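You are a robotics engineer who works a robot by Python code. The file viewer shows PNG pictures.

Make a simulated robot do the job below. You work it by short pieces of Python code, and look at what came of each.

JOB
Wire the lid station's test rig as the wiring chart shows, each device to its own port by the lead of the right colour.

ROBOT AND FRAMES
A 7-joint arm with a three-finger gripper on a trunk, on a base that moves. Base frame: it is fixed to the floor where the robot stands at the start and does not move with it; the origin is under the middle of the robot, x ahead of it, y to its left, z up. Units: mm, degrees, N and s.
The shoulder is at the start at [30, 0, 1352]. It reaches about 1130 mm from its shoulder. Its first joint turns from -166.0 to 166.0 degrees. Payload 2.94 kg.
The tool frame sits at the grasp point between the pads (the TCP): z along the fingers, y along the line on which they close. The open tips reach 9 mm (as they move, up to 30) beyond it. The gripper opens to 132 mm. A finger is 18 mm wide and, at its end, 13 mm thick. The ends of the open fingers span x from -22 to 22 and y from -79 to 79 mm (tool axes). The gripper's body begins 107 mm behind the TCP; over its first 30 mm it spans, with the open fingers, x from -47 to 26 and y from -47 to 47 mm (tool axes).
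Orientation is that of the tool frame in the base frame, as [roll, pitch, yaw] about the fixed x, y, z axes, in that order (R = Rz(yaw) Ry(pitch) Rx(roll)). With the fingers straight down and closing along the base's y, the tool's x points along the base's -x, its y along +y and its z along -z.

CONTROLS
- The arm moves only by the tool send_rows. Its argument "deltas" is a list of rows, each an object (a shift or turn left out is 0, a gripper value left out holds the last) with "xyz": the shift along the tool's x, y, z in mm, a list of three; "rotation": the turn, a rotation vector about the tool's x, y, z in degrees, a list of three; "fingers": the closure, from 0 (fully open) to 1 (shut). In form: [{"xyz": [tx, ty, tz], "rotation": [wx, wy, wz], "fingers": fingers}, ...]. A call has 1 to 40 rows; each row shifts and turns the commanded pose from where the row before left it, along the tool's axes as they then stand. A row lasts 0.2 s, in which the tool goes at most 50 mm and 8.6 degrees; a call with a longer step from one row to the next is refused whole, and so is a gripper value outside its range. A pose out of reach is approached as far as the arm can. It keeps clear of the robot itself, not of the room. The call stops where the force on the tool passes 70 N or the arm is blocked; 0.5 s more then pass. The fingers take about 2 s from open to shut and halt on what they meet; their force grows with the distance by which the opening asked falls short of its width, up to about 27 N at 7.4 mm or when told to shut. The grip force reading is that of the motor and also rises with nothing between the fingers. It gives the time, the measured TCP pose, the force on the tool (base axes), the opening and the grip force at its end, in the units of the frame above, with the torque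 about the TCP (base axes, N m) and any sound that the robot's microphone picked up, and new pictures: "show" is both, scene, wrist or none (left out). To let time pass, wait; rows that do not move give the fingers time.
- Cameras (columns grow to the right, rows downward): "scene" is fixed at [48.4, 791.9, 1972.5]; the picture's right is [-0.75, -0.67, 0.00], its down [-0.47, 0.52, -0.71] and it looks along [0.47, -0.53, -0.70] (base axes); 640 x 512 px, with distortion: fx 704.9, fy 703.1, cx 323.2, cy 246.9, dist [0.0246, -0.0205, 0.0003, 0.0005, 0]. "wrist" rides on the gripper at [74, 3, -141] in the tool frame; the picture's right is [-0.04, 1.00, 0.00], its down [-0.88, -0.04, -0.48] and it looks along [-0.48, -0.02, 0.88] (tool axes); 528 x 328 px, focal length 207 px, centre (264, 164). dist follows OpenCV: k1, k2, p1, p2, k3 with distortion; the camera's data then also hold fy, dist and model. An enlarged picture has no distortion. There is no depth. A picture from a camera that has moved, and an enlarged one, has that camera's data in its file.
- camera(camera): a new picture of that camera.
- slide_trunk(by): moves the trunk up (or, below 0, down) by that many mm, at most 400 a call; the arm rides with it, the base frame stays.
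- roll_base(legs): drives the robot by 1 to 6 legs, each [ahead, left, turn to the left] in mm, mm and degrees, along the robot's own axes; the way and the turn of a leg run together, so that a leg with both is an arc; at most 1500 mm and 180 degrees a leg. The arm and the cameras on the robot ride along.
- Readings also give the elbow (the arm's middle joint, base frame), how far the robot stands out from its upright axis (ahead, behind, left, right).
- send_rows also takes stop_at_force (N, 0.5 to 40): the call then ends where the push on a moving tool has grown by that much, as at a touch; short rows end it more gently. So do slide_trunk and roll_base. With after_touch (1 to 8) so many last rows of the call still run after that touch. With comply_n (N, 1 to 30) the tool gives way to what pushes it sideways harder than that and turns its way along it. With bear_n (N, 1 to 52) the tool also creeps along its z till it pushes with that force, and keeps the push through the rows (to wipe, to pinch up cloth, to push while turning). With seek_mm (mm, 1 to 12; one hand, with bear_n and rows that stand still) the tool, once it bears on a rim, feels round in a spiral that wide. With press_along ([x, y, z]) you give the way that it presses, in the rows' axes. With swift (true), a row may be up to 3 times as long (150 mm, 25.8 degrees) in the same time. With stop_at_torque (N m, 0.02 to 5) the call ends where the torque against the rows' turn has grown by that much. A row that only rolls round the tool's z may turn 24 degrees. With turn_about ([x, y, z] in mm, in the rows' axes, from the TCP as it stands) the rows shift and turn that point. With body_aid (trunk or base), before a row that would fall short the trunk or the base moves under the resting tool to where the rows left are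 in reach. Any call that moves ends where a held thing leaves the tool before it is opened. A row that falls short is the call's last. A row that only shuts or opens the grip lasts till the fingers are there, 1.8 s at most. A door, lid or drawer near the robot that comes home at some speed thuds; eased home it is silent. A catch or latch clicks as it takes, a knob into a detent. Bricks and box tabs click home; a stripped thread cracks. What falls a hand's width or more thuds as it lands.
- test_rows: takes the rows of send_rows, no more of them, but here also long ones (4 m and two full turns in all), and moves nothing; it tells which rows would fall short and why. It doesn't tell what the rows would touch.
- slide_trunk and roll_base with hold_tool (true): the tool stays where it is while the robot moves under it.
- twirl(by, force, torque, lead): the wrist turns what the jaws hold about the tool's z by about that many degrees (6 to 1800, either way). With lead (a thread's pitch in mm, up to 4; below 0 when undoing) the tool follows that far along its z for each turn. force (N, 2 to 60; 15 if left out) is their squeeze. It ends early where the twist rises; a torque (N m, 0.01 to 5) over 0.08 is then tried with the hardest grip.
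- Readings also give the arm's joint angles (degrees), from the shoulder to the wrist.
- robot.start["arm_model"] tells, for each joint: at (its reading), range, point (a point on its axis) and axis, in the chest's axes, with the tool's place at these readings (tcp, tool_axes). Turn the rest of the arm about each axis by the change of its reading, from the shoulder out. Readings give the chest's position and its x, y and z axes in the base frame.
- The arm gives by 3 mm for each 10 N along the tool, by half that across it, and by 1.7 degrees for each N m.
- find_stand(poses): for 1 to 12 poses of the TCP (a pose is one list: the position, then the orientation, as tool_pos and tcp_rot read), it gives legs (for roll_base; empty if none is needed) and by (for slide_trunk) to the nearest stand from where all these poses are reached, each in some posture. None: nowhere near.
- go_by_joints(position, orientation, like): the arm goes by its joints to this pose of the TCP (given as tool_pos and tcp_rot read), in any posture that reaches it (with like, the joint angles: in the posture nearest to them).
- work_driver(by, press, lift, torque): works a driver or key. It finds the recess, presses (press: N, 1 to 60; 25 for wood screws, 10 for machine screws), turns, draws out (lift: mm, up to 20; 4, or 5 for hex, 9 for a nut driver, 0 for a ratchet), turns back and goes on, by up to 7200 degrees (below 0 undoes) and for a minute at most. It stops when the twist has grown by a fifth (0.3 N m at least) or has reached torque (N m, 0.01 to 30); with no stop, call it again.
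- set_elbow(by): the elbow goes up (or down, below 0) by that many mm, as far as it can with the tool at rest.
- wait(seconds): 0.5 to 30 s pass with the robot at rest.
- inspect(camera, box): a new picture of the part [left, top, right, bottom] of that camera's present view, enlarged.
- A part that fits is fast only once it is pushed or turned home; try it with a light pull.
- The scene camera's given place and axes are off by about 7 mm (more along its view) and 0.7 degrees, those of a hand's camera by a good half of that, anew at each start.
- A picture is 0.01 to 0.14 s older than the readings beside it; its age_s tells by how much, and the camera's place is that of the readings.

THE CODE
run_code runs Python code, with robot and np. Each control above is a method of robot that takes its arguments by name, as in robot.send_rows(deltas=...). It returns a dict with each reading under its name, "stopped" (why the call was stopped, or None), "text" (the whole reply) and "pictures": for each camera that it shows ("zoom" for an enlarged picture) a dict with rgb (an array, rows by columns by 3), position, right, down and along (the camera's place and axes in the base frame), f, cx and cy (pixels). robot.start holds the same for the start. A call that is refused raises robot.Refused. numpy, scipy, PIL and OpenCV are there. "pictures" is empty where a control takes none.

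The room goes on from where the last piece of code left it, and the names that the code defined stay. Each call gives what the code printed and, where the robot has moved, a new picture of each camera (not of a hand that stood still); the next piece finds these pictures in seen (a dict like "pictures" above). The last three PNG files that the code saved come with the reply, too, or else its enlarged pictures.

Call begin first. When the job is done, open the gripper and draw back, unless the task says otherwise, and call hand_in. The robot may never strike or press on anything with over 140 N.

Request:
begin()

```text
The code runs in /workdir/runs/start0.
time: 0.0
tool_pos: [421.1, -326.7, 1215.3]
tcp_rot: [179.9, -0.1, 179.9]
contact_force: [-0.6, 0.4, 0.0]
torque: [-0.02, -0.02, -0.01]
grip_width: 131.8
finger_force: 0.2
joint angles: [40.1, 7.8, 23.1, 103.3, 0.1, 45.7, -40.1]
elbow: [169.6, -115.8, 1742.5]
trunk travel left (down, up): [-416.0, 124.0]
robot x, y, heading: [1.8, 2.0, -0.0]
stands out: [488.0, 270.0, 271.0, 416.0]
chest position: [4.7, -0.8, 1352.3]
chest axes: [[1.0, 0.0, -0.0033], [0.0, 1.0, 0.0014], [0.0033, -0.0014, 1.0]]
at 0 s; pictures: scene, wrist
```

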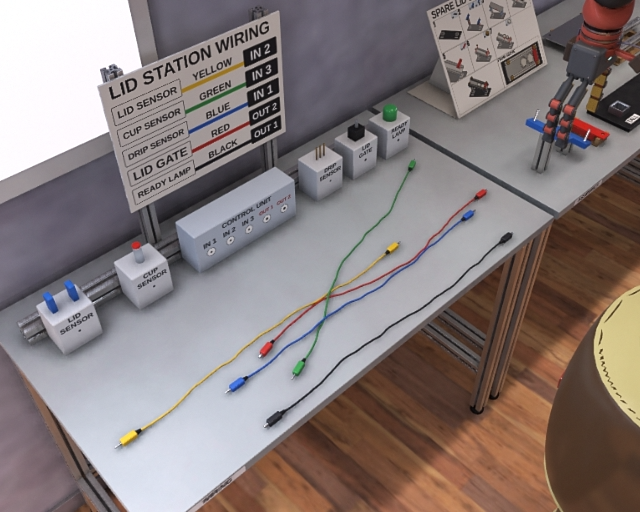

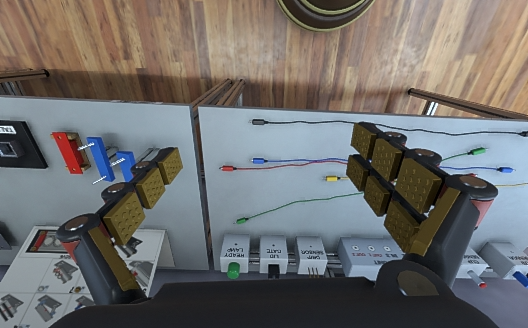

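```python
import numpy as np, json
from PIL import Image
print(robot.start.keys())
print(robot.start['text'])
print(robot.start['arm_model'])
for k,p in robot.start['pictures'].items():
    print(k,{a:b for a,b in p.items() if a!='rgb'})
r=robot.inspect(camera='scene',box=[90,0,310,220]); Image.fromarray(r['pictures']['zoom']['rgb']).save('a.png')
print({a:b for a,b in r['pictures']['zoom'].items() if a!='rgb'}, r['pictures']['zoom']['rgb'].shape)
r=robot.inspect(camera='scene',box=[160,150,320,290]); Image.fromarray(r['pictures']['zoom']['rgb']).save('b.png')
r=robot.inspect(camera='scene',box=[280,90,440,220]); Image.fromarray(r['pictures']['zoom']['rgb']).save('c.png')
```

```text
dict_keys(['stopped', 'text', 'time', 'tool_pos', 'tcp_rot', 'contact_force', 'torque', 'grip_width', 'finger_force', 'joint angles', 'elbow', 'trunk travel left (down, up)', 'robot x, y, heading', 'stands out', 'chest position', 'chest axes', 'pictures', 'arm_model'])
time: 0.0
tool_pos: [421.1, -326.7, 1215.3]
tcp_rot: [179.9, -0.1, 179.9]
contact_force: [-0.6, 0.4, 0.0]
torque: [-0.02, -0.02, -0.01]
grip_width: 131.8
finger_force: 0.2
joint angles: [40.1, 7.8, 23.1, 103.3, 0.1, 45.7, -40.1]
elbow: [169.6, -115.8, 1742.5]
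trunk travel left (down, up): [-416.0, 124.0]
robot x, y, heading: [1.8, 2.0, -0.0]
stands out: [488.0, 270.0, 271.0, 416.0]
chest position: [4.7, -0.8, 1352.3]
chest axes: [[1.0, 0.0, -0.0033], [0.0, 1.0, 0.0014], [0.0033, -0.0014, 1.0]]
{'at': [40.06, 7.77, 23.15, 103.31, 0.09, 45.66, -40.12], 'range': [[-164.0, 164.0], [-84.0, 118.0], [-26.0, 95.0], [2.0, 147.0], [-164.0, 164.0], [-115.0, 115.0], [-172.0, 172.0]], 'point': [[26.1, 1.6, -176.8], [25.5, 1.8, 1.2], [48.0, -17.3, 222.8], [162.6, -114.0, 393.8], [257.5, -193.6, 331.9], [412.1, -323.3, 136.7], [412.5, -323.4, 66.7]], 'axis': [[0.0033, -0.0014, -1.0], [0.6435, 0.7654, 0.0011], [0.6435, 0.7654, 0.0011], [0.6435, 0.7654, 0.0011], [0.5508, -0.4621, -0.6951], [0.6443, 0.7647, 0.0022], [0.0055, -0.0018, -1.0]], 'slides': [False, False, False, False, False, False, False], 'tcp': [413.6, -323.8, -131.3], 'tool_axes': [[-1.0, 0.0, -0.0055], [0.0, 1.0, -0.0018], [0.0055, -0.0018, -1.0]]}
scene {'position': array([  48.4,  791.9, 1972.5]), 'right': array([-0.7466, -0.6653,  0.    ]), 'down': array([-0.4664,  0.5234, -0.7131]), 'along': array([ 0.4744, -0.5324, -0.7011]), 'f': 704.9, 'cx': 323.2, 'cy': 246.9, 'fy': 703.1, 'dist': array([ 0.0246, -0.0205,  0.0003,  0.0005,  0.    ]), 'model': 'radial', 'age_s': 0.031}
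wrist {'position': array([ 347.4, -324.5, 1355.8]), 'right': array([0.0426, 0.9991, 0.0018]), 'down': array([ 0.8795, -0.0384,  0.4744]), 'along': array([ 0.474 , -0.0186, -0.8803]), 'f': 207.2, 'cx': 264.0, 'cy': 164.0, 'age_s': 0.036}
{'position': array([  48.4,  791.9, 1972.5]), 'right': array([-0.7466, -0.6653,  0.    ]), 'down': array([-0.4664,  0.5234, -0.7131]), 'along': array([ 0.4744, -0.5324, -0.7011]), 'f': 1640.2, 'cx': 606.0, 'cy': 574.5, 'age_s': 0.031} (512, 640, 3)
at 0 s; pictures: a.png, b.png, c.png
```

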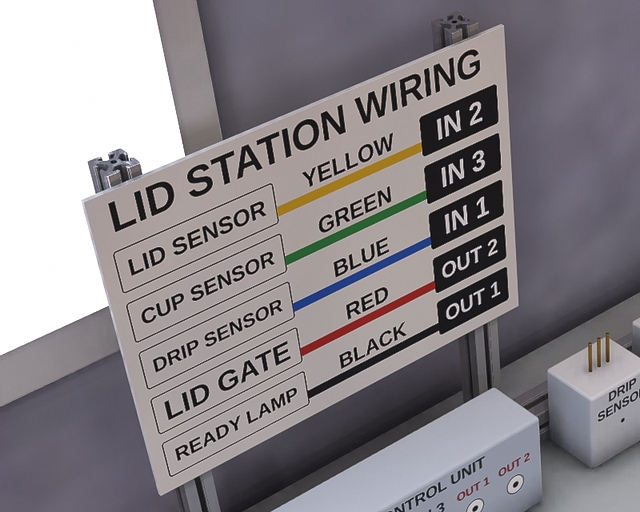

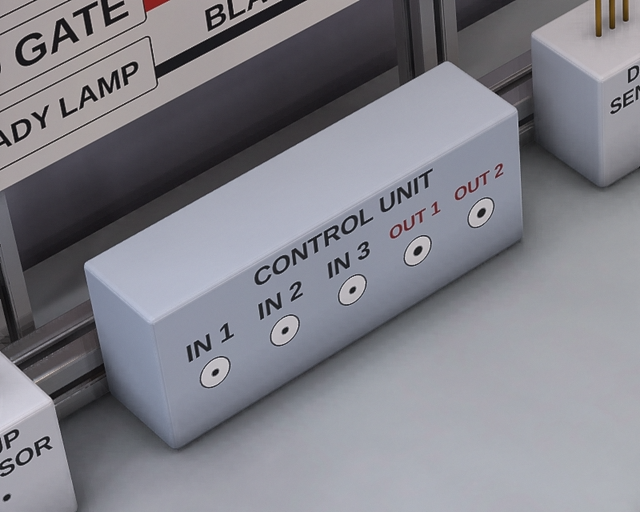

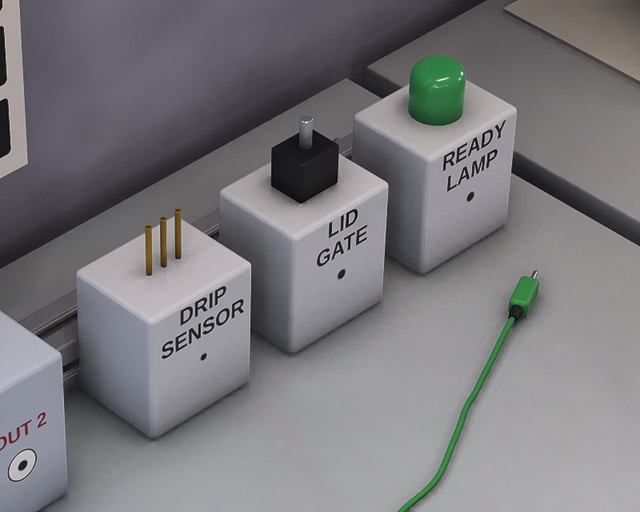

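```python
def zoom(cam,box,name):
    r=robot.inspect(camera=cam,box=box); p=r['pictures']['zoom']; Image.fromarray(p['rgb']).save(name); return p
z1=zoom('scene',[20,220,190,370],'a.png')
z2=zoom('scene',[100,300,330,470],'b.png')
z3=zoom('scene',[350,140,530,290],'c.png')
```

```text
at 0 s; pictures: a.png, b.png, c.png
```

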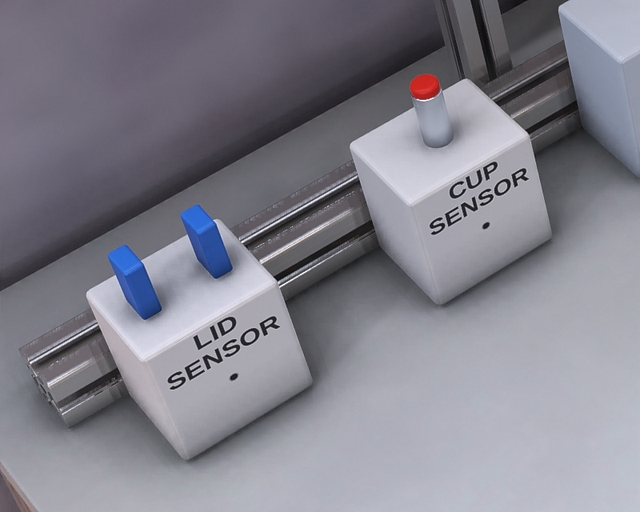

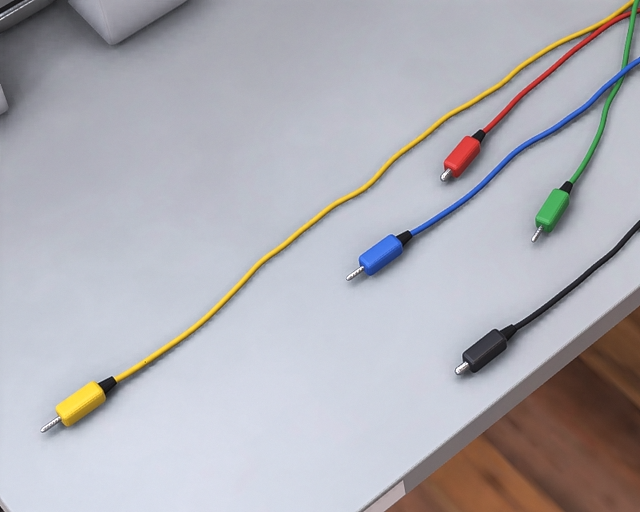

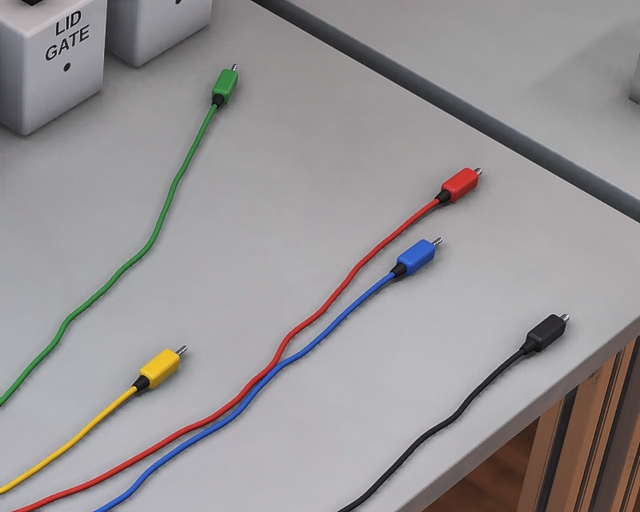

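```python
import cv2
from scipy.spatial.transform import Rotation as Rot
def ray(p,u,v):
    if 'dist' in p and p.get('dist') is not None:
        K=np.array([[p['f'],0,p['cx']],[0,p.get('fy',p['f']),p['cy']],[0,0,1]])
        x,y=cv2.undistortPoints(np.array([[[u,v]]],float),K,np.array(p['dist'],float))[0,0]
    else:
        x=(u-p['cx'])/p['f']; y=(v-p['cy'])/p['f']
    d=np.array(p['along'])+x*np.array(p['right'])+y*np.array(p['down'])
    return np.array(p['position'],float), d/np.linalg.norm(d)
def tri(rays):
    A=np.zeros((3,3));b=np.zeros(3)
    for o,d in rays:
        M=np.eye(3)-np.outer(d,d);A+=M;b+=M@o
    X=np.linalg.solve(A,b)
    return X,[float(np.linalg.norm(np.cross(X-o,d))) for o,d in rays]
def onplane(p,u,v,axis,val):
    o,d=ray(p,u,v); t=(val-o[axis])/d[axis]; return o+t*d
def proj(p,X):
    q=np.array(X,float)-np.array(p['position'])
    x,y,z=q@p['right'],q@p['down'],q@p['along']
    x/=z;y/=z
    if p.get('dist') is not None:
        k1,k2,p1,p2,k3=p['dist'];r2=x*x+y*y
        c=1+k1*r2+k2*r2*r2+k3*r2**3
        x,y=x*c+2*p1*x*y+p2*(r2+2*x*x),y*c+p1*(r2+2*y*y)+2*p2*x*y
    return np.array([p['cx']+p['f']*x,p['cy']+p.get('fy',p['f'])*y])
S0=robot.start['pictures']['scene'];W0=robot.start['pictures']['wrist']
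np.set_printoptions(precision=1,suppress=True)
for n,s,w in [('black',(507,237),(259,122)),('red',(481,194),(227,168)),('blue',(468,215),(259,160.5)),('green',(412,165),(242,221)),('yel',(392,247),(333,179)),('green2',(299,368),(478,152)),('blue2',(238,384),(505,169.5))]:
    print(n,tri([ray(S0,*s),ray(W0,*w)]))
w1=zoom('wrist',[200,190,420,320],'a.png')
```

```text
black (array([ 498.7, -341.2,  873.1]), [5.400193353281431, 5.4001933532814945])
red (array([ 627.1, -436.8,  864.9]), [6.469170502121154, 6.469170502120972])
blue (array([ 605.9, -347.7,  869. ]), [6.62562685456642, 6.625626854566501])
green (array([ 819.7, -414.6,  866.1]), [5.768768443927604, 5.768768443927731])
yel (array([ 672.6, -144.4,  869.3]), [6.439945091075955, 6.439945091076032])
green2 (array([606.8, 229. , 864.5]), [5.455846722208803, 5.455846722208631])
blue2 (array([666.9, 330.8, 862.5]), [6.58944368694436, 6.589443686944257])
at 0 s; pictures: a.png
```

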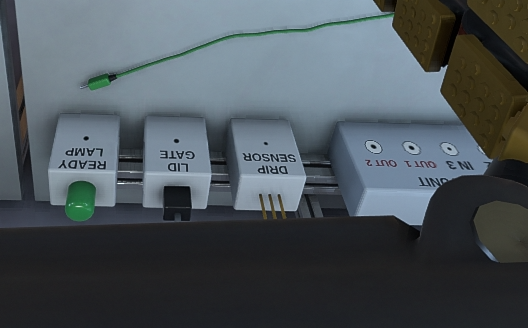

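```python
def Rm(rpy): return Rot.from_euler('xyz',rpy,degrees=True).as_matrix()
last=dict(robot.start)
def upd(r):
    global last
    last=r
    return r
def show(r):
    print('t',r['time'],'pos',r['tool_pos'],'rot',r['tcp_rot'],'F',r['contact_force'],'T',r['torque'],'w',r['grip_width'],'ff',r['finger_force'],'stop',r['stopped'])
zc=robot.inspect(camera='scene',box=[160,150,320,290])['pictures']['zoom']
for n,(u,v),(a,b) in [('OUT2',(481,212),(374,147)),('OUT1',(417,250),(411,148)),('IN3',(352,289),(449,149))]:
    print(n,tri([ray(zc,u,v),ray(w1,a,b)]))
zc2=robot.inspect(camera='scene',box=[280,90,440,220])['pictures']['zoom']
for n,(u,v),(a,b) in [('lamp',(470,196),(86,138)),('gate',(341,273),(176,141)),('drip',(203,356),(267,143))]:
    print(n,tri([ray(zc2,u,v),ray(w1,a,b)]))
zoom('scene',[500,30,640,190],'a.png')
r=upd(robot.send_rows(deltas=[{'fingers':0.85}]+[{}]*3)); show(r)
zoom('scene',[500,30,640,190],'b.png')
zoom('wrist',[164,60,364,220],'c.png')
```

```text
OUT2 (array([917.7, -53. , 901.4]), [5.740218976351013, 5.740218976351261])
OUT1 (array([923.5,  -2.1, 900.2]), [5.792646929378181, 5.79264692937841])
IN3 (array([927.6,  49.4, 900.4]), [5.916525082453961, 5.916525082453977])
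lamp (array([ 885.1, -437.8,  899.7]), [5.772431643896473, 5.772431643896567])
gate (array([ 895.6, -318.3,  900.2]), [5.703284028338922, 5.703284028338742])
drip (array([ 904.2, -197.1,  901.4]), [6.26804922979991, 6.268049229799802])
t 3.0 pos [420.1, -325.4, 1216.0] rot [179.9, -0.2, 179.9] F [0.6, 0.0, 0.2] T [0.0, 0.0, 0.01] w 20.0 ff 0.1 stop None
at 3 s; pictures: scene, wrist, a.png, b.png, c.png
```

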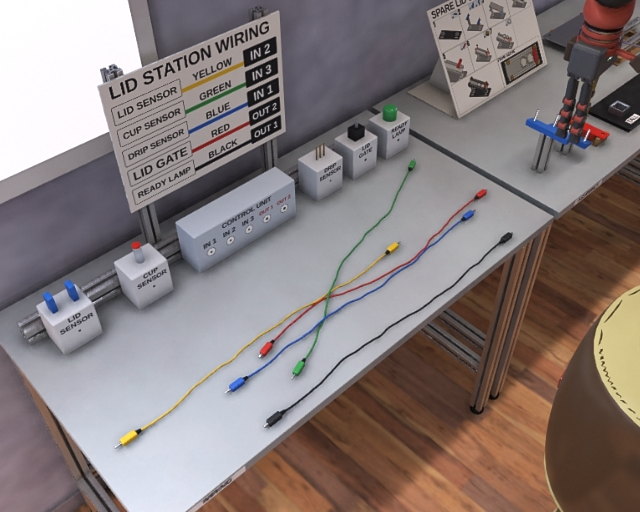

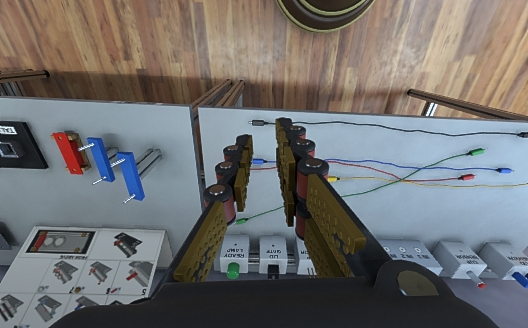

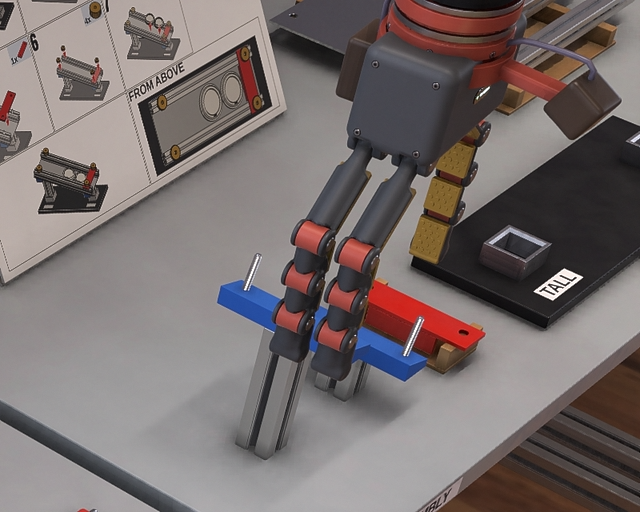

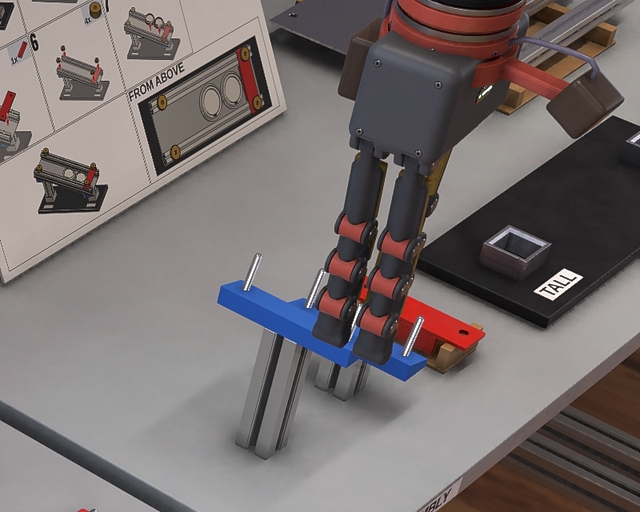

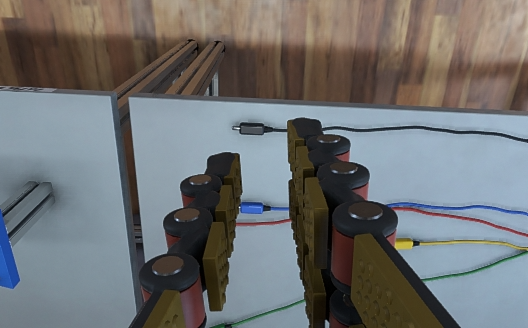

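```python
def projN(p,X):
    q=X-np.array(p['position'])
    z=q@p['along'];x=q@p['right']/z;y=q@p['down']/z
    if p.get('dist') is not None:
        k1,k2,p1,p2,k3=p['dist'];r2=x*x+y*y
        c=1+k1*r2+k2*r2*r2+k3*r2**3
        x,y=x*c+2*p1*x*y+p2*(r2+2*x*x),y*c+p1*(r2+2*y*y)+2*p2*x*y
    return p['cx']+p['f']*x,p['cy']+p.get('fy',p['f'])*y
def plan(p,name,z=862,xr=(400,1100),yr=(-600,700),s=0.9,grid=100):
    xs=np.arange(xr[1],xr[0],-1/s);ys=np.arange(yr[1],yr[0],-1/s)
    X,Y=np.meshgrid(xs,ys,indexing='ij')
    u,v=projN(p,np.stack([X,Y,np.full_like(X,z)],-1))
    im=cv2.remap(np.ascontiguousarray(p['rgb']),u.astype('f4'),v.astype('f4'),cv2.INTER_CUBIC)
    for x in range(int(np.ceil(xr[0]/grid)*grid),int(xr[1]),grid):
        r=int((xr[1]-x)*s);cv2.line(im,(0,r),(12,r),(255,0,255),1);cv2.putText(im,str(x),(14,r+4),0,0.4,(255,0,255),1)
        for y in range(int(np.ceil(yr[0]/grid)*grid),int(yr[1]),grid):
            c=int((yr[1]-y)*s);cv2.circle(im,(c,r),1,(255,0,255),-1)
    for y in range(int(np.ceil(yr[0]/grid)*grid),int(yr[1]),grid):
        c=int((yr[1]-y)*s);cv2.line(im,(c,0),(c,12),(255,0,255),1);cv2.putText(im,str(y),(c-12,24),0,0.4,(255,0,255),1)
    Image.fromarray(im).save(name)
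plan(S0,'a.png')
for n,uv in [('FR',(555,217)),('Fmid',(245,472)),('BL',(0,316))]:
    print(n,onplane(S0,*uv,2,860))
print(robot.find_stand(poses=[[880,-440,900,180,0,175],[950,500,900,180,0,175],[500,-340,870,180,0,90]])['text'])
print(robot.find_stand(poses=[[880,-440,900,180,0,175]])['text'])
print(robot.find_stand(poses=[[900,0,900,180,0,175]])['text'])
```

```text
FR [ 462.  -489.6  860. ]
Fmid [537.3 442.6 860. ]
BL [1159.4  536.   860. ]
legs: [[375.0, 75.0, 0.0]]
by: 0.0
legs: [[300.0, -75.0, 0.0]]
by: 0.0
legs: [[225.0, 0.0, 0.0]]
by: 0.0
at 3 s; pictures: scene, wrist, a.png
```

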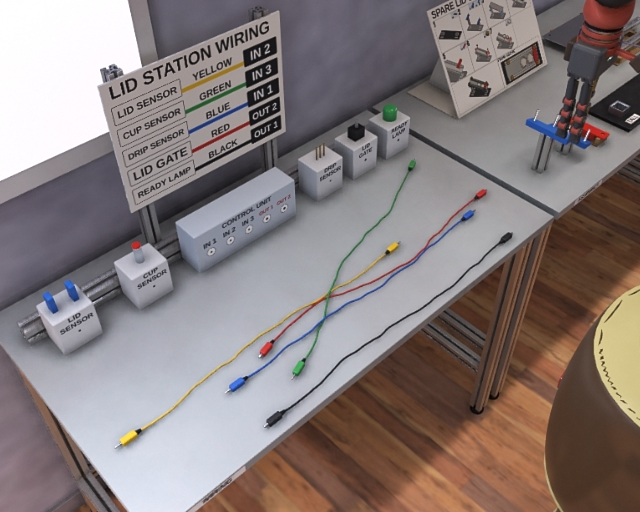

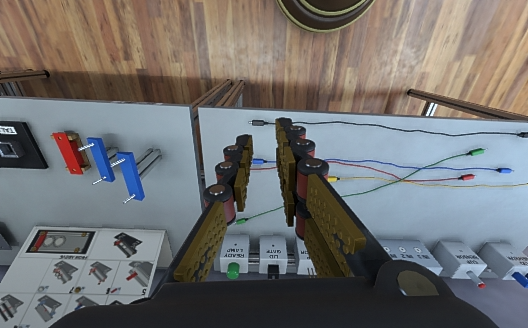

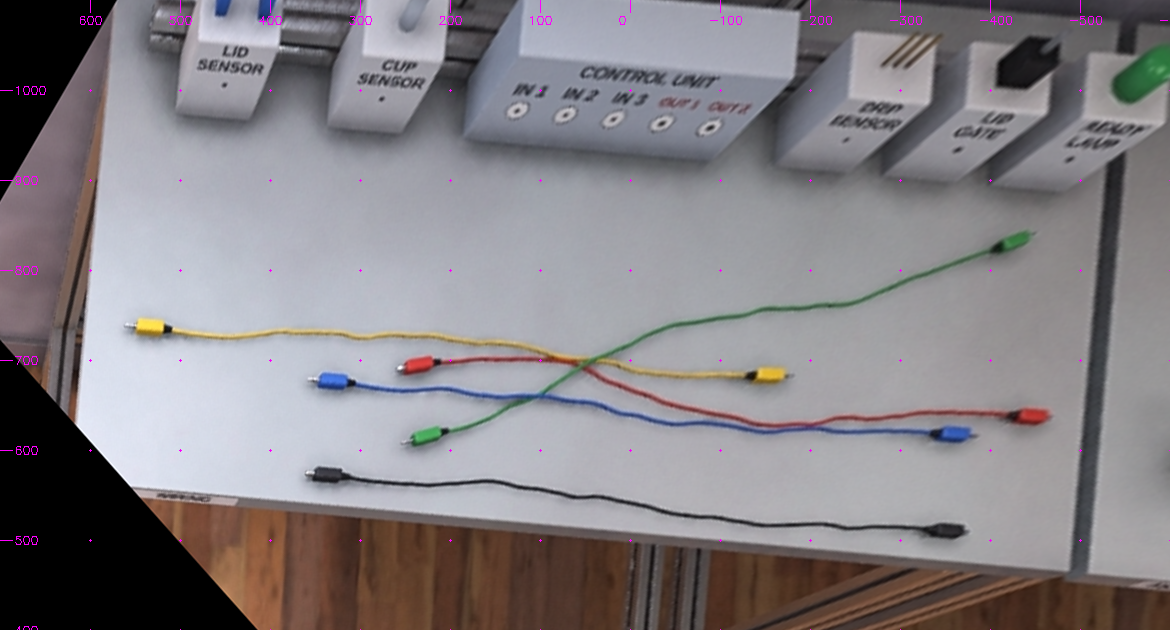

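```python
def cur():
    return np.array(last['tool_pos'],float),Rm(last['tcp_rot'])
def Rdown(hd,tilt=0):
    # fingers down; tool -x points along heading hd (deg); tilt>0 leans the fingers toward the heading
    return Rot.from_euler('z',hd,degrees=True).as_matrix()@Rot.from_euler('y',-tilt,degrees=True).as_matrix()@np.diag([-1.,1,-1])
def rows_path(wps,step=40,rstep=7,start=None,ease=True):
    p0,R0=start if start is not None else cur()
    rows=[]
    for (p1,R1) in wps:
        p1=np.array(p1,float)
        if R1 is None: R1=R0
        rv=Rot.from_matrix(R0.T@R1).as_rotvec()
        n=int(max(1,np.ceil(np.linalg.norm(p1-p0)/step),np.ceil(np.degrees(np.linalg.norm(rv))/rstep)))
        Rp=R0
        for i in range(1,n+1):
            Rn=R0@Rot.from_rotvec(rv*i/n).as_matrix()
            rows.append({'xyz':[float(a) for a in Rp.T@((p1-p0)/n)],'rotation':[float(a) for a in np.degrees(rv/n)]})
            Rp=Rn
        p0,R0=p1,R1
    return rows
def send(rows,quiet=False,**kw):
    r=None
    for i in range(0,len(rows),40):
        r=upd(robot.send_rows(deltas=rows[i:i+40],**kw))
        if r['stopped']: break
    if not quiet or r['stopped']: show(r)
    return r
def goto(p,R=None,step=40,rstep=7,quiet=False,**kw):
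    return send(rows_path([(p,R)],step,rstep),quiet=quiet,**kw)
def fing(w,quiet=False):
    return send([{'fingers':float(np.clip(1-w/132,0,1))}],quiet=quiet)
r=upd(robot.roll_base(legs=[[170,0,0]]));print(r['text'])
r=upd(robot.slide_trunk(by=-80));show(r)
rows=rows_path([([650,30,1080],Rdown(-5))])
print(robot.test_rows(deltas=rows)['text'])
```

```text
time: 5.1
tool_pos: [586.9, -325.2, 1216.3]
tcp_rot: [179.9, -0.1, 179.8]
contact_force: [0.1, 0.0, -0.3]
torque: [-0.01, -0.03, -0.03]
grip_width: 20.0
finger_force: 0.0
joint angles: [40.1, 7.3, 23.1, 103.7, 0.0, 45.8, -40.2]
elbow: [332.6, -112.0, 1744.4]
trunk travel left (down, up): [-416.0, 124.0]
robot x, y, heading: [168.8, 0.0, -0.2]
stands out: [484.0, 277.0, 271.0, 391.0]
chest position: [172.4, -1.5, 1350.9]
chest axes: [[1.0, -0.0011, -0.0025], [0.0011, 1.0, 0.0013], [0.0025, -0.0013, 1.0]]
t 6.7 pos [588.0, -324.9, 1137.6] rot [-180.0, -0.1, 179.9] F [-0.5, -0.2, -0.4] T [0.01, 0.02, 0.0] w 20.0 ff 0.0 stop None
every row is in reach
at 7 s; pictures: scene, wrist
```

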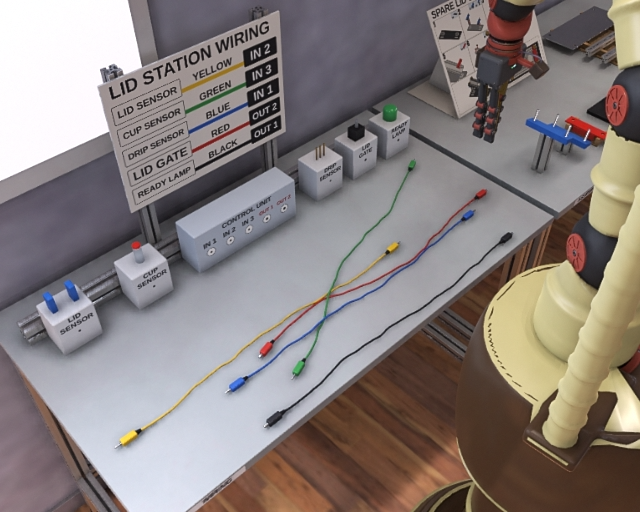

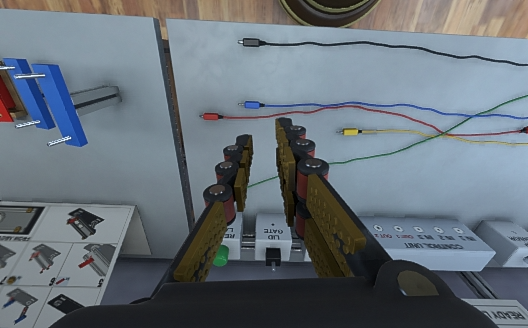

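```python
fing(132)
goto([700,40,1000],Rdown(-5))
print(last['joint angles'],last['trunk travel left (down, up)'])
views=[]
def snap(name=None):
    r=robot.camera(camera='wrist'); p=r['pictures']['wrist']
    if name: Image.fromarray(p['rgb']).save(name)
    return p
p=snap()
uv=proj(p,[690,50,862]);print(uv)
zoom('wrist',[int(uv[0]-70),int(uv[1]-45),int(uv[0]+70),int(uv[1]+45)],'a.png')
print(robot.camera(camera='wrist').keys())
```

```text
t 8.4 pos [587.8, -324.7, 1137.1] rot [179.9, -0.2, 179.9] F [0.4, -0.9, -0.3] T [0.0, -0.01, -0.02] w 132.0 ff 0.2 stop None
t 11.8 pos [703.5, 37.9, 997.4] rot [180.0, -0.1, 175.2] F [0.4, -0.6, 0.3] T [0.01, 0.01, -0.04] w 132.0 ff 0.0 stop None
[-4.3, 16.5, 31.8, 101.6, 0.0, 30.0, 9.1] [-336.0, 204.0]
[271.7 104.8]
dict_keys(['stopped', 'text', 'taken', 'pictures'])
at 12 s; pictures: scene, wrist, a.png
```

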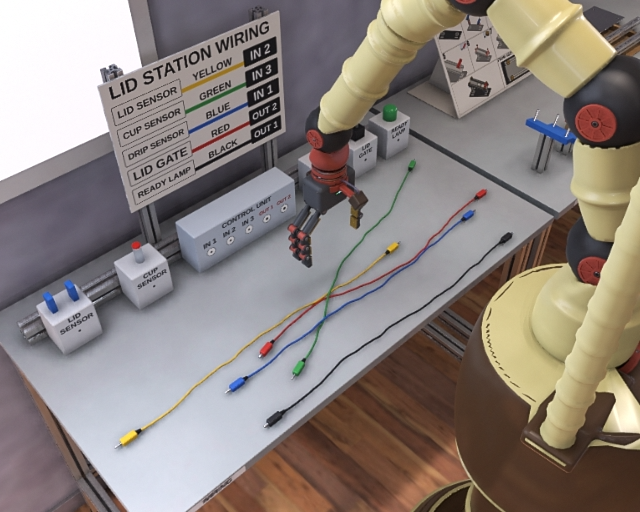

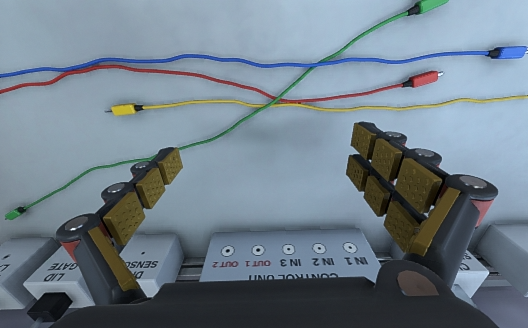

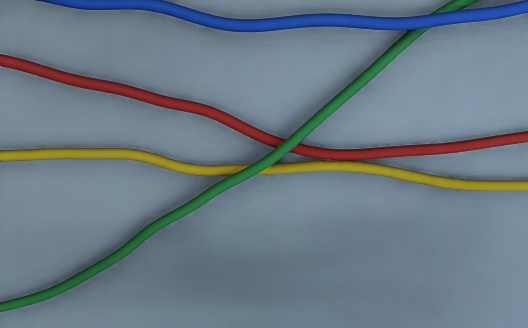

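```python
def zoom_at(cam,X,half=25,name=None,p=None):
    if p is None: p=robot.camera(camera=cam)['pictures'][cam]
    u,v=proj(p,X); H,W=p['rgb'].shape[:2]
    hw=half*W/H
    l=int(round(np.clip(u-hw,0,W-2*hw)));t=int(round(np.clip(v-half,0,H-2*half)))
    z=robot.inspect(camera=cam,box=[l,t,int(l+2*hw),int(t+2*half)])['pictures']['zoom']
    if name: Image.fromarray(z['rgb']).save(name)
    return z
def settle(p,R,tol=0.6,n=3,**kw):
    for i in range(n):
        q,Q=cur()
        e=np.linalg.norm(q-p); a=np.degrees(Rot.from_matrix(Q.T@R).magnitude())
        if e<tol and a<0.35: break
        r=goto(p,R,quiet=True,**kw)
        if r['stopped']: break
    show(last)
ctl={'OUT2':[917.7,-53,901],'OUT1':[923.5,-2,901],'IN3':[927.6,49.4,901],'IN2':[932,100,901],'IN1':[936,151,901]}
goto([840,50,940],Rdown(-5))
for i in range(3):
    goto([840,50,940],Rdown(-5))
p=snap()
z=zoom_at('wrist',ctl['IN3'],60,'a.png',p)
print(last['joint angles'])
```

```text
t 13.1 pos [838.5, 50.5, 942.9] rot [-179.8, 0.2, 174.6] F [-0.1, 0.1, 0.2] T [0.02, -0.01, 0.0] w 132.0 ff 0.2 stop None
t 14.3 pos [840.1, 50.9, 938.3] rot [-179.8, 0.1, 175.1] F [0.4, -0.1, 0.6] T [-0.02, -0.02, 0.02] w 132.0 ff 0.0 stop None
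t 14.9 pos [840.0, 49.3, 940.2] rot [179.9, -0.3, 175.1] F [0.3, -0.1, 0.5] T [-0.02, -0.01, -0.04] w 132.0 ff 0.1 stop None
t 15.3 pos [839.0, 51.2, 939.6] rot [179.6, -0.1, 175.1] F [-0.5, 0.0, -0.7] T [0.0, 0.01, 0.0] w 132.0 ff 0.2 stop None
[-4.3, 36.6, 26.7, 79.3, 0.7, 37.1, 8.6]
at 15 s; pictures: scene, wrist, a.png
```

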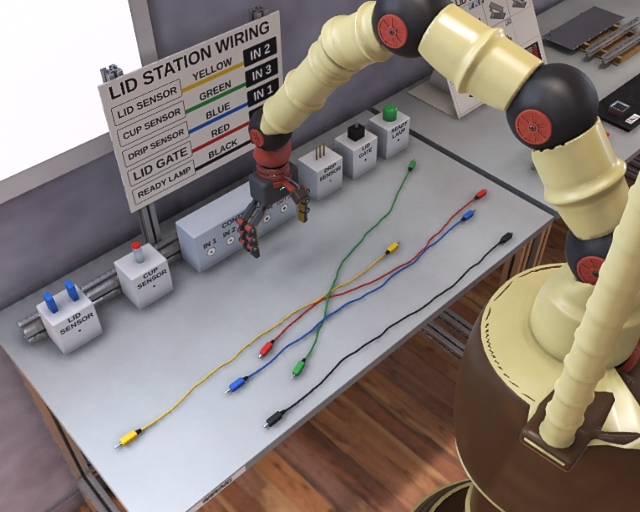

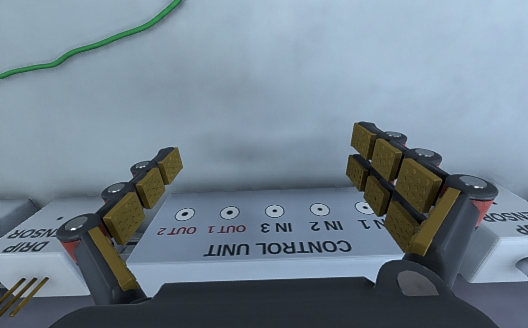

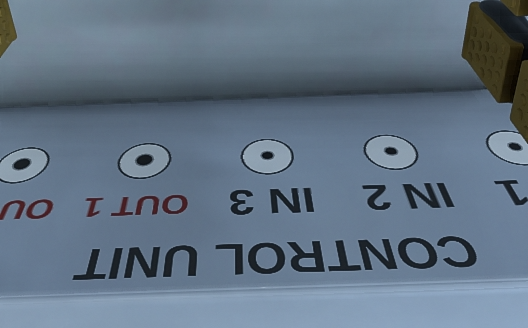

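```python
from scipy import ndimage as ndi
def blob(z,uv,rad=25,frac=0.5):
    g=z['rgb'].astype(float).mean(2)
    u,v=int(round(uv[0])),int(round(uv[1]))
    l,t=max(u-rad,0),max(v-rad,0)
    s=g[t:v+rad+1,l:u+rad+1]
    ss=ndi.gaussian_filter(s,1.0)
    th=ss.min()+frac*(np.median(ss)-ss.min())
    lab,n=ndi.label(ss<th)
    best=None
    for i in range(1,n+1):
        m=lab==i
        if m.sum()<6: continue
        ys,xs=np.nonzero(m)
        if ys.min()==0 or xs.min()==0 or ys.max()==s.shape[0]-1 or xs.max()==s.shape[1]-1: continue
        cov=np.cov(np.vstack([xs,ys])); area=4*np.pi*np.sqrt(max(np.linalg.det(cov),1e-6))
        if m.sum()/area<0.9: continue
        c=np.array([xs.mean()+l,ys.mean()+t]); d=np.linalg.norm(c-uv)
        if best is None or d<best[0]: best=(d,c,m.sum())
    return None if best is None else (best[1],best[2])
np.set_printoptions(precision=2,suppress=True)
def probe():
    z=robot.inspect(camera='wrist',box=[230,184,318,239])['pictures']['zoom']
    b=blob(z,np.array([268,166]),30)
    print(last['tool_pos'],last['tcp_rot'],z['position'],b,z['f'],last['joint angles'])
probe()
for i in range(4):
    send([{}],quiet=True);probe()
for i in range(2):
    upd(robot.wait(seconds=0.5));probe()
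for d in [1,1,1,-1,-1,-1]:
    send([{'xyz':[0,d,0]}],quiet=True);probe()
```

```text
[839.0, 51.2, 939.6] [179.6, -0.1, 175.1] [ 765.8   58.5 1081.5] (array([268.  , 159.87]), np.int64(359)) 1235.5 [-4.3, 36.6, 26.7, 79.3, 0.7, 37.1, 8.6]
[839.1, 51.0, 939.8] [179.5, -0.1, 175.1] [ 765.8   58.3 1081.7] (array([268.76, 158.21]), np.int64(354)) 1235.5 [-4.3, 36.6, 26.7, 79.3, 0.7, 37.1, 8.5]
[839.1, 51.0, 939.8] [179.5, -0.1, 175.1] [ 765.9   58.3 1081.6] (array([268.74, 158.08]), np.int64(355)) 1235.5 [-4.3, 36.6, 26.7, 79.3, 0.7, 37.1, 8.5]
[839.1, 51.0, 939.8] [179.5, 0.0, 175.1] [ 765.9   58.3 1081.6] (array([268.77, 158.06]), np.int64(354)) 1235.5 [-4.3, 36.6, 26.7, 79.3, 0.7, 37.1, 8.5]
[839.1, 51.0, 939.8] [179.5, 0.0, 175.1] [ 765.9   58.3 1081.6] (array([268.63, 158.1 ]), np.int64(355)) 1235.5 [-4.3, 36.6, 26.7, 79.3, 0.7, 37.1, 8.5]
[839.1, 51.0, 939.8] [179.5, 0.0, 175.1] [ 765.9   58.3 1081.6] (array([268.62, 158.09]), np.int64(356)) 1235.5 [-4.3, 36.6, 26.7, 79.3, 0.7, 37.1, 8.5]
[839.1, 51.0, 939.8] [179.5, 0.0, 175.1] [ 765.9   58.3 1081.6] (array([268.62, 158.03]), np.int64(357)) 1235.5 [-4.3, 36.6, 26.7, 79.3, 0.7, 37.1, 8.5]
[839.1, 51.0, 939.8] [179.5, -0.1, 175.1] [ 765.9   58.3 1081.6] (array([268.85, 158.19]), np.int64(353)) 1235.5 [-4.3, 36.6, 26.7, 79.3, 0.7, 37.1, 8.5]
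[840.0, 51.2, 941.0] [179.5, 0.0, 175.1] [ 764.5   59.4 1081.8] (array([263.71, 158.81]), np.int64(357)) 1235.5 [-4.4, 36.6, 26.7, 79.3, 0.7, 37.1, 8.7]
[839.0, 51.6, 941.0] [179.5, 0.0, 175.1] [ 764.9   60.  1082.1] (array([258.42, 159.96]), np.int64(350)) 1235.5 [-4.5, 36.5, 26.7, 79.4, 0.7, 37.0, 8.8]
[838.3, 50.2, 939.3] [179.7, -0.1, 175.2] [ 765.3   60.4 1081.3] (array([263.15, 161.73]), np.int64(357)) 1235.5 [-4.4, 36.6, 26.7, 79.3, 0.7, 37.0, 8.6]
[838.2, 48.9, 941.0] [179.7, 0.0, 175.2] [ 764.4   57.4 1080.9] (array([268.77, 158.8 ]), np.int64(356)) 1235.5 [-4.3, 36.6, 26.7, 79.3, 0.7, 37.0, 8.5]
[838.0, 48.4, 941.2] [179.6, -0.1, 175.1] [ 764.1   57.  1081.1] (array([271.08, 158.87]), np.int64(359)) 1235.5 [-4.2, 36.5, 26.7, 79.4, 0.7, 37.0, 8.5]
at 20 s; pictures: scene, wrist, 057_zoom.png, 059_zoom.png, 061_zoom.png
```

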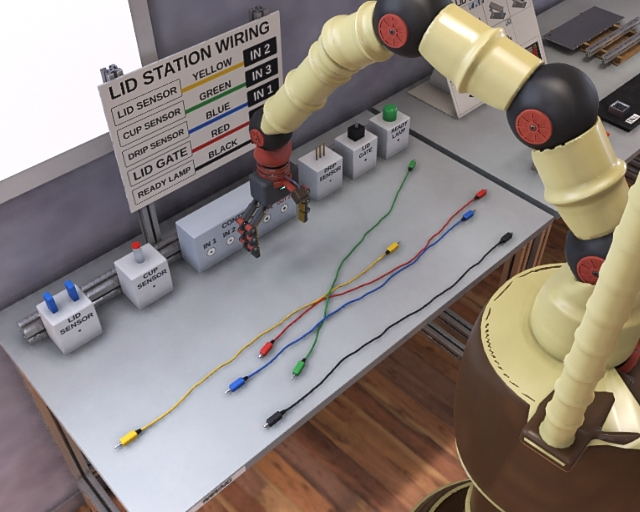

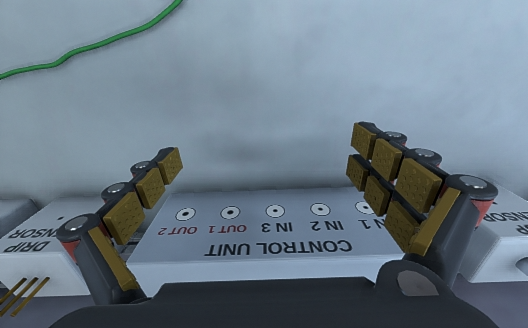

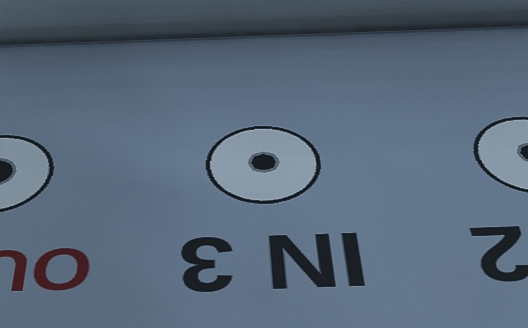

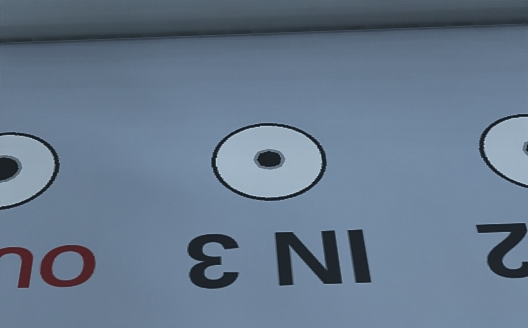

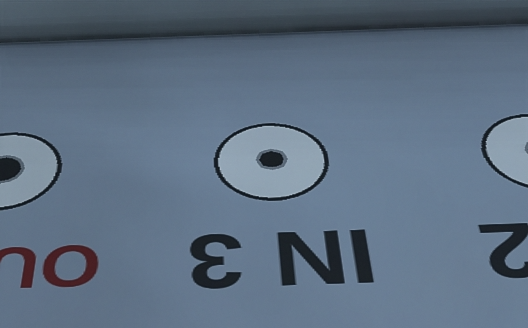

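```python
import time
obs=[]   # dict(view index, name, normalized xy)
views=[]
def addview():
    p=snap()
    q,Q=cur()
    views.append(dict(q=q,Q=Q,cp=np.array(p['position']),cR=np.array([p['right'],p['down'],p['along']]).T,j=list(last['joint angles']),base=list(last['robot x, y, heading']),f=p['f']))
    return len(views)-1,p
tiles=[]
def observe(pts,vi,p,rad=45,fix=None):
    for n,X in pts.items():
        pp=p if fix is None else fix(p)
        u,v=proj(pp,X)
        if not(15<u<513 and 15<v<275): continue
        l=int(np.clip(u-44,0,440));t=int(np.clip(v-27,0,273))
        z=robot.inspect(camera='wrist',box=[l,t,l+88,t+55])['pictures']['zoom']
        zz=z if fix is None else fix(z)
        uv=proj(zz,X)
        b=blob(z,uv,rad)
        im=z['rgb'].copy()
        if b is not None:
            c=b[0]
            obs.append(dict(v=vi,n=n,xy=np.array([(c[0]-z['cx'])/z['f'],(c[1]-z['cy'])/z['f']]),a=b[1]/z['f']**2))
            cv2.drawMarker(im,(int(round(c[0])),int(round(c[1]))),(255,0,0),0,30,1)
        t_=cv2.getRectSubPix(im,(130,130),(float(uv[0]),float(uv[1])))
        cv2.putText(t_,f'{vi} {n} {len(obs)-1 if b is not None else ""}',(2,12),0,0.4,(255,255,0),1)
        tiles.append(t_)
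def sheet(name,cols=10):
    global tiles
    T=tiles+[np.zeros_like(tiles[0])]*((-len(tiles))%cols)
    Image.fromarray(np.vstack([np.hstack(T[i:i+cols]) for i in range(0,len(T),cols)])).save(name)
    tiles=[]
t0=time.time()
poses=[([840,50,940],-5,0),([850,0,930],-5,15),([850,100,930],-5,30),([830,-60,940],25,15),([820,-90,940],45,10),([800,50,960],-5,20),([840,160,940],-35,15),([830,200,940],-55,10),([760,50,940],-5,35),([780,50,1000],-5,10)]
for P,h,t in poses:
    r=goto(P,Rdown(h,t),quiet=True)
    if r['stopped']: break
    send([{}],quiet=True)
    vi,p=addview(); observe(ctl,vi,p)
sheet('a.png');print(time.time()-t0,len(obs))
```

```text
49.99935221672058 47
at 38 s; pictures: scene, wrist, a.png
```

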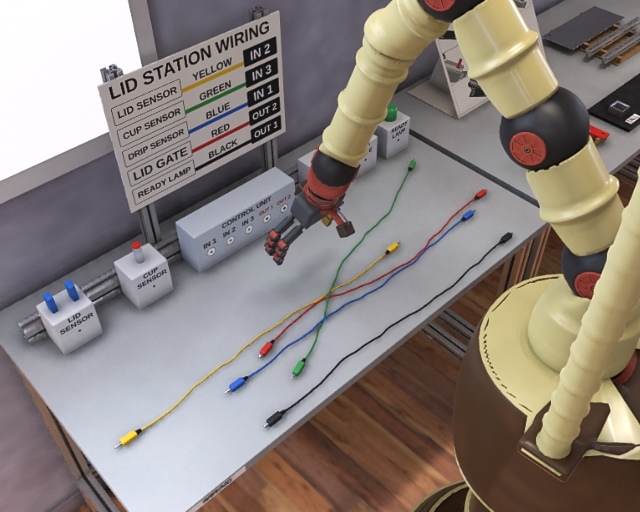

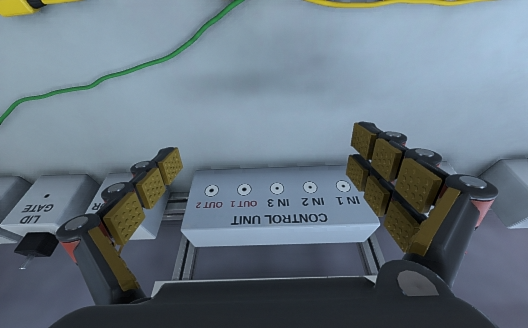

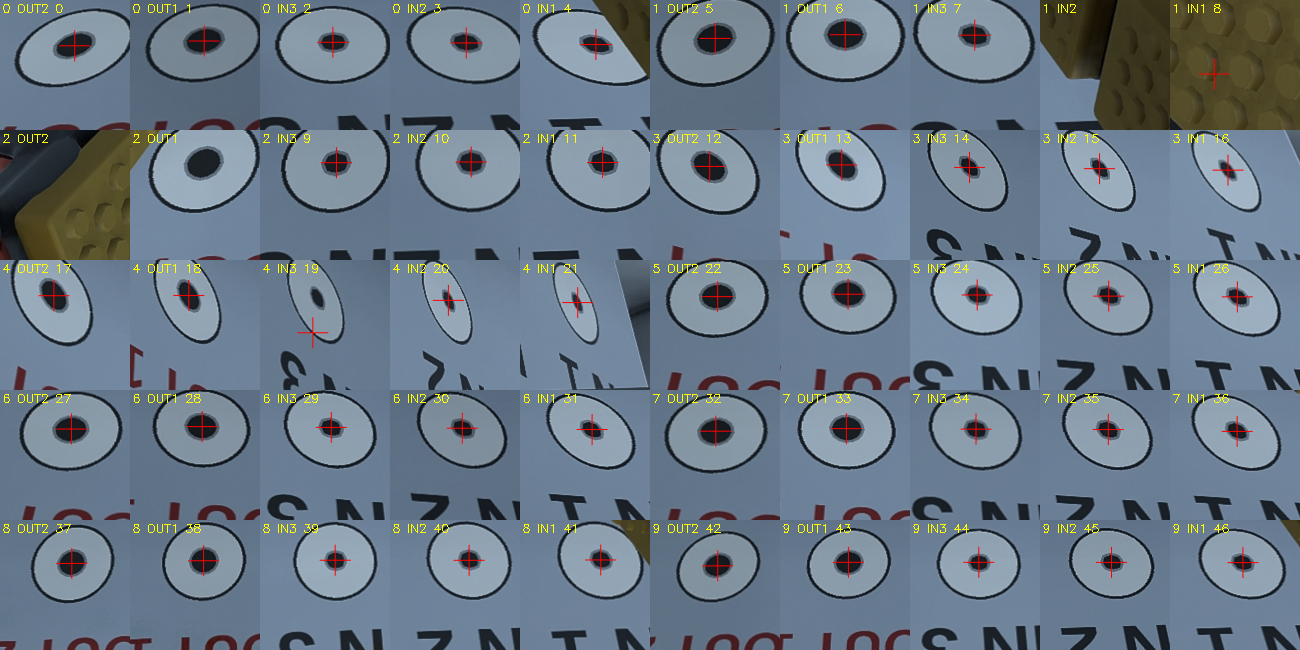

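```python
for v in views: print(v['q'],Rot.from_matrix(v['Q']).as_euler('xyz',degrees=True),v['cp'],v['j'],v['Q'].T@(v['cp']-v['q']))
obs=[o for i,o in enumerate(obs) if i not in (8,19)]
t_nom=np.mean([v['Q'].T@(v['cp']-v['q']) for v in views],0)
R_nom=Rot.from_matrix([v['Q'].T@v['cR'] for v in views]).mean().as_matrix()
print(t_nom,R_nom.T)
print([np.round(np.degrees(Rot.from_matrix(R_nom.T@v['Q'].T@v['cR']).as_rotvec()),2) for v in views])
```

```text
[840.4  50.8 940. ] [-179.9    0.3  175.1] [ 765.8   60.1 1080.4] [-4.6, 36.7, 26.7, 79.2, -0.1, 36.8, 9.4] [  74.39    2.65 -140.8 ]
[850.9   0.3 928.8] [-179.9   14.8  174.7] [ 742.8   12.4 1046.4] [-0.6, 30.7, 32.8, 86.1, -5.6, 15.4, 11.1] [  75.11    1.82 -141.48]
[848.9  98.7 932. ] [-179.9   30.1  175.1] [ 713.1  115.1 1016.6] [-12.2, 7.5, 69.3, 69.0, -59.9, 9.9, 74.3] [  75.84    4.49 -141.76]
[831.7 -58.9 938.9] [ 180.    15.  -154.9] [ 731.4 -102.4 1054.5] [8.9, 50.2, -10.8, 113.7, -148.4, -16.4, 116.3] [  75.64    3.15 -139.95]
[818.9 -91.4 938.6] [-180.    10.1 -135. ] [ 746.2 -158.5 1065.2] [11.9, 52.1, -10.9, 109.6, -159.6, -24.9, 104.7] [  75.12    3.96 -141.97]
[803.8  18.5 955.7] [-179.2   17.8 -173. ] [ 689.6    9.3 1065.4] [-1.3, 44.9, -8.2, 121.4, -163.9, -3.9, 158.4] [  75.46    2.84 -139.49]
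[803.9  20.2 954. ] [-179.7   17.8 -173.9] [ 690.6   12.7 1065.9] [-1.4, 45.1, -8.2, 121.2, -164.1, -4.0, 159.6] [  73.82    3.84 -141.25]
[804.9  24.1 954.5] [-179.8   18.1 -174.6] [ 690.1   15.1 1064.9] [-1.7, 45.0, -8.0, 121.3, -162.6, -3.4, 159.0] [  75.14    1.35 -140.71]
[761.3  49.4 939.8] [-179.9   34.9  174.8] [ 618.4   66.3 1013.4] [-8.7, 23.7, 27.1, 118.3, -160.8, 24.6, 173.9] [  75.86    3.63 -142.67]
[771.1  50.6 970.9] [-179.7   22.1  175.1] [ 648.8   63.5 1073.6] [-7.2, 37.4, -6.8, 128.9, -106.6, 4.9, 117.8] [  75.28    1.67 -141.42]
[  75.17    2.94 -141.15] [[-0.04  1.   -0.  ]
 [-0.88 -0.04 -0.48]
 [-0.47 -0.02  0.88]]
[array([0.05, 0.14, 0.03]), array([-0.02,  0.  ,  0.1 ]), array([-0.05,  0.03, -0.15]), array([-0.05, -0.05,  0.07]), array([ 0.13, -0.04,  0.01]), array([-0.07,  0.  ,  0.03]), array([ 0.07, -0.16,  0.01]), array([-0.02, -0.03, -0.07]), array([-0.03,  0.11, -0.02]), array([-0.01,  0.01, -0.01])]
at 38 s; pictures: none, as the robot has not moved
```

```python
q,Q=cur()
r=goto([700,30,1100],Q);print(r['text'])
```

```text
t 40.0 pos [696.5, 27.8, 1101.1] rot [179.9, 22.0, 174.9] F [0.1, 0.4, -0.2] T [0.03, -0.01, -0.01] w 132.0 ff 0.2 stop None
time: 40.0
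tool_pos: [696.5, 27.8, 1101.1]
tcp_rot: [179.9, 22.0, 174.9]
contact_force: [0.1, 0.4, -0.2]
torque: [0.03, -0.01, -0.01]
grip_width: 132.0
finger_force: 0.2
joint angles: [-5.2, 18.1, -11.8, 140.8, -18.6, 11.5, 27.7]
elbow: [333.9, 12.7, 1676.5]
joints allow a turn about the tool's z of: [140.0, -200.0]
trunk travel left (down, up): [-310.0, 230.0]
robot x, y, heading: [168.5, 0.0, -0.2]
stands out: [558.0, 277.0, 275.0, 270.0]
chest position: [173.5, 1.4, 1245.1]
chest axes: [[1.0, -0.0012, -0.0034], [0.0012, 1.0, -0.0012], [0.0034, 0.0012, 1.0]]
at 40 s; pictures: scene, wrist
```

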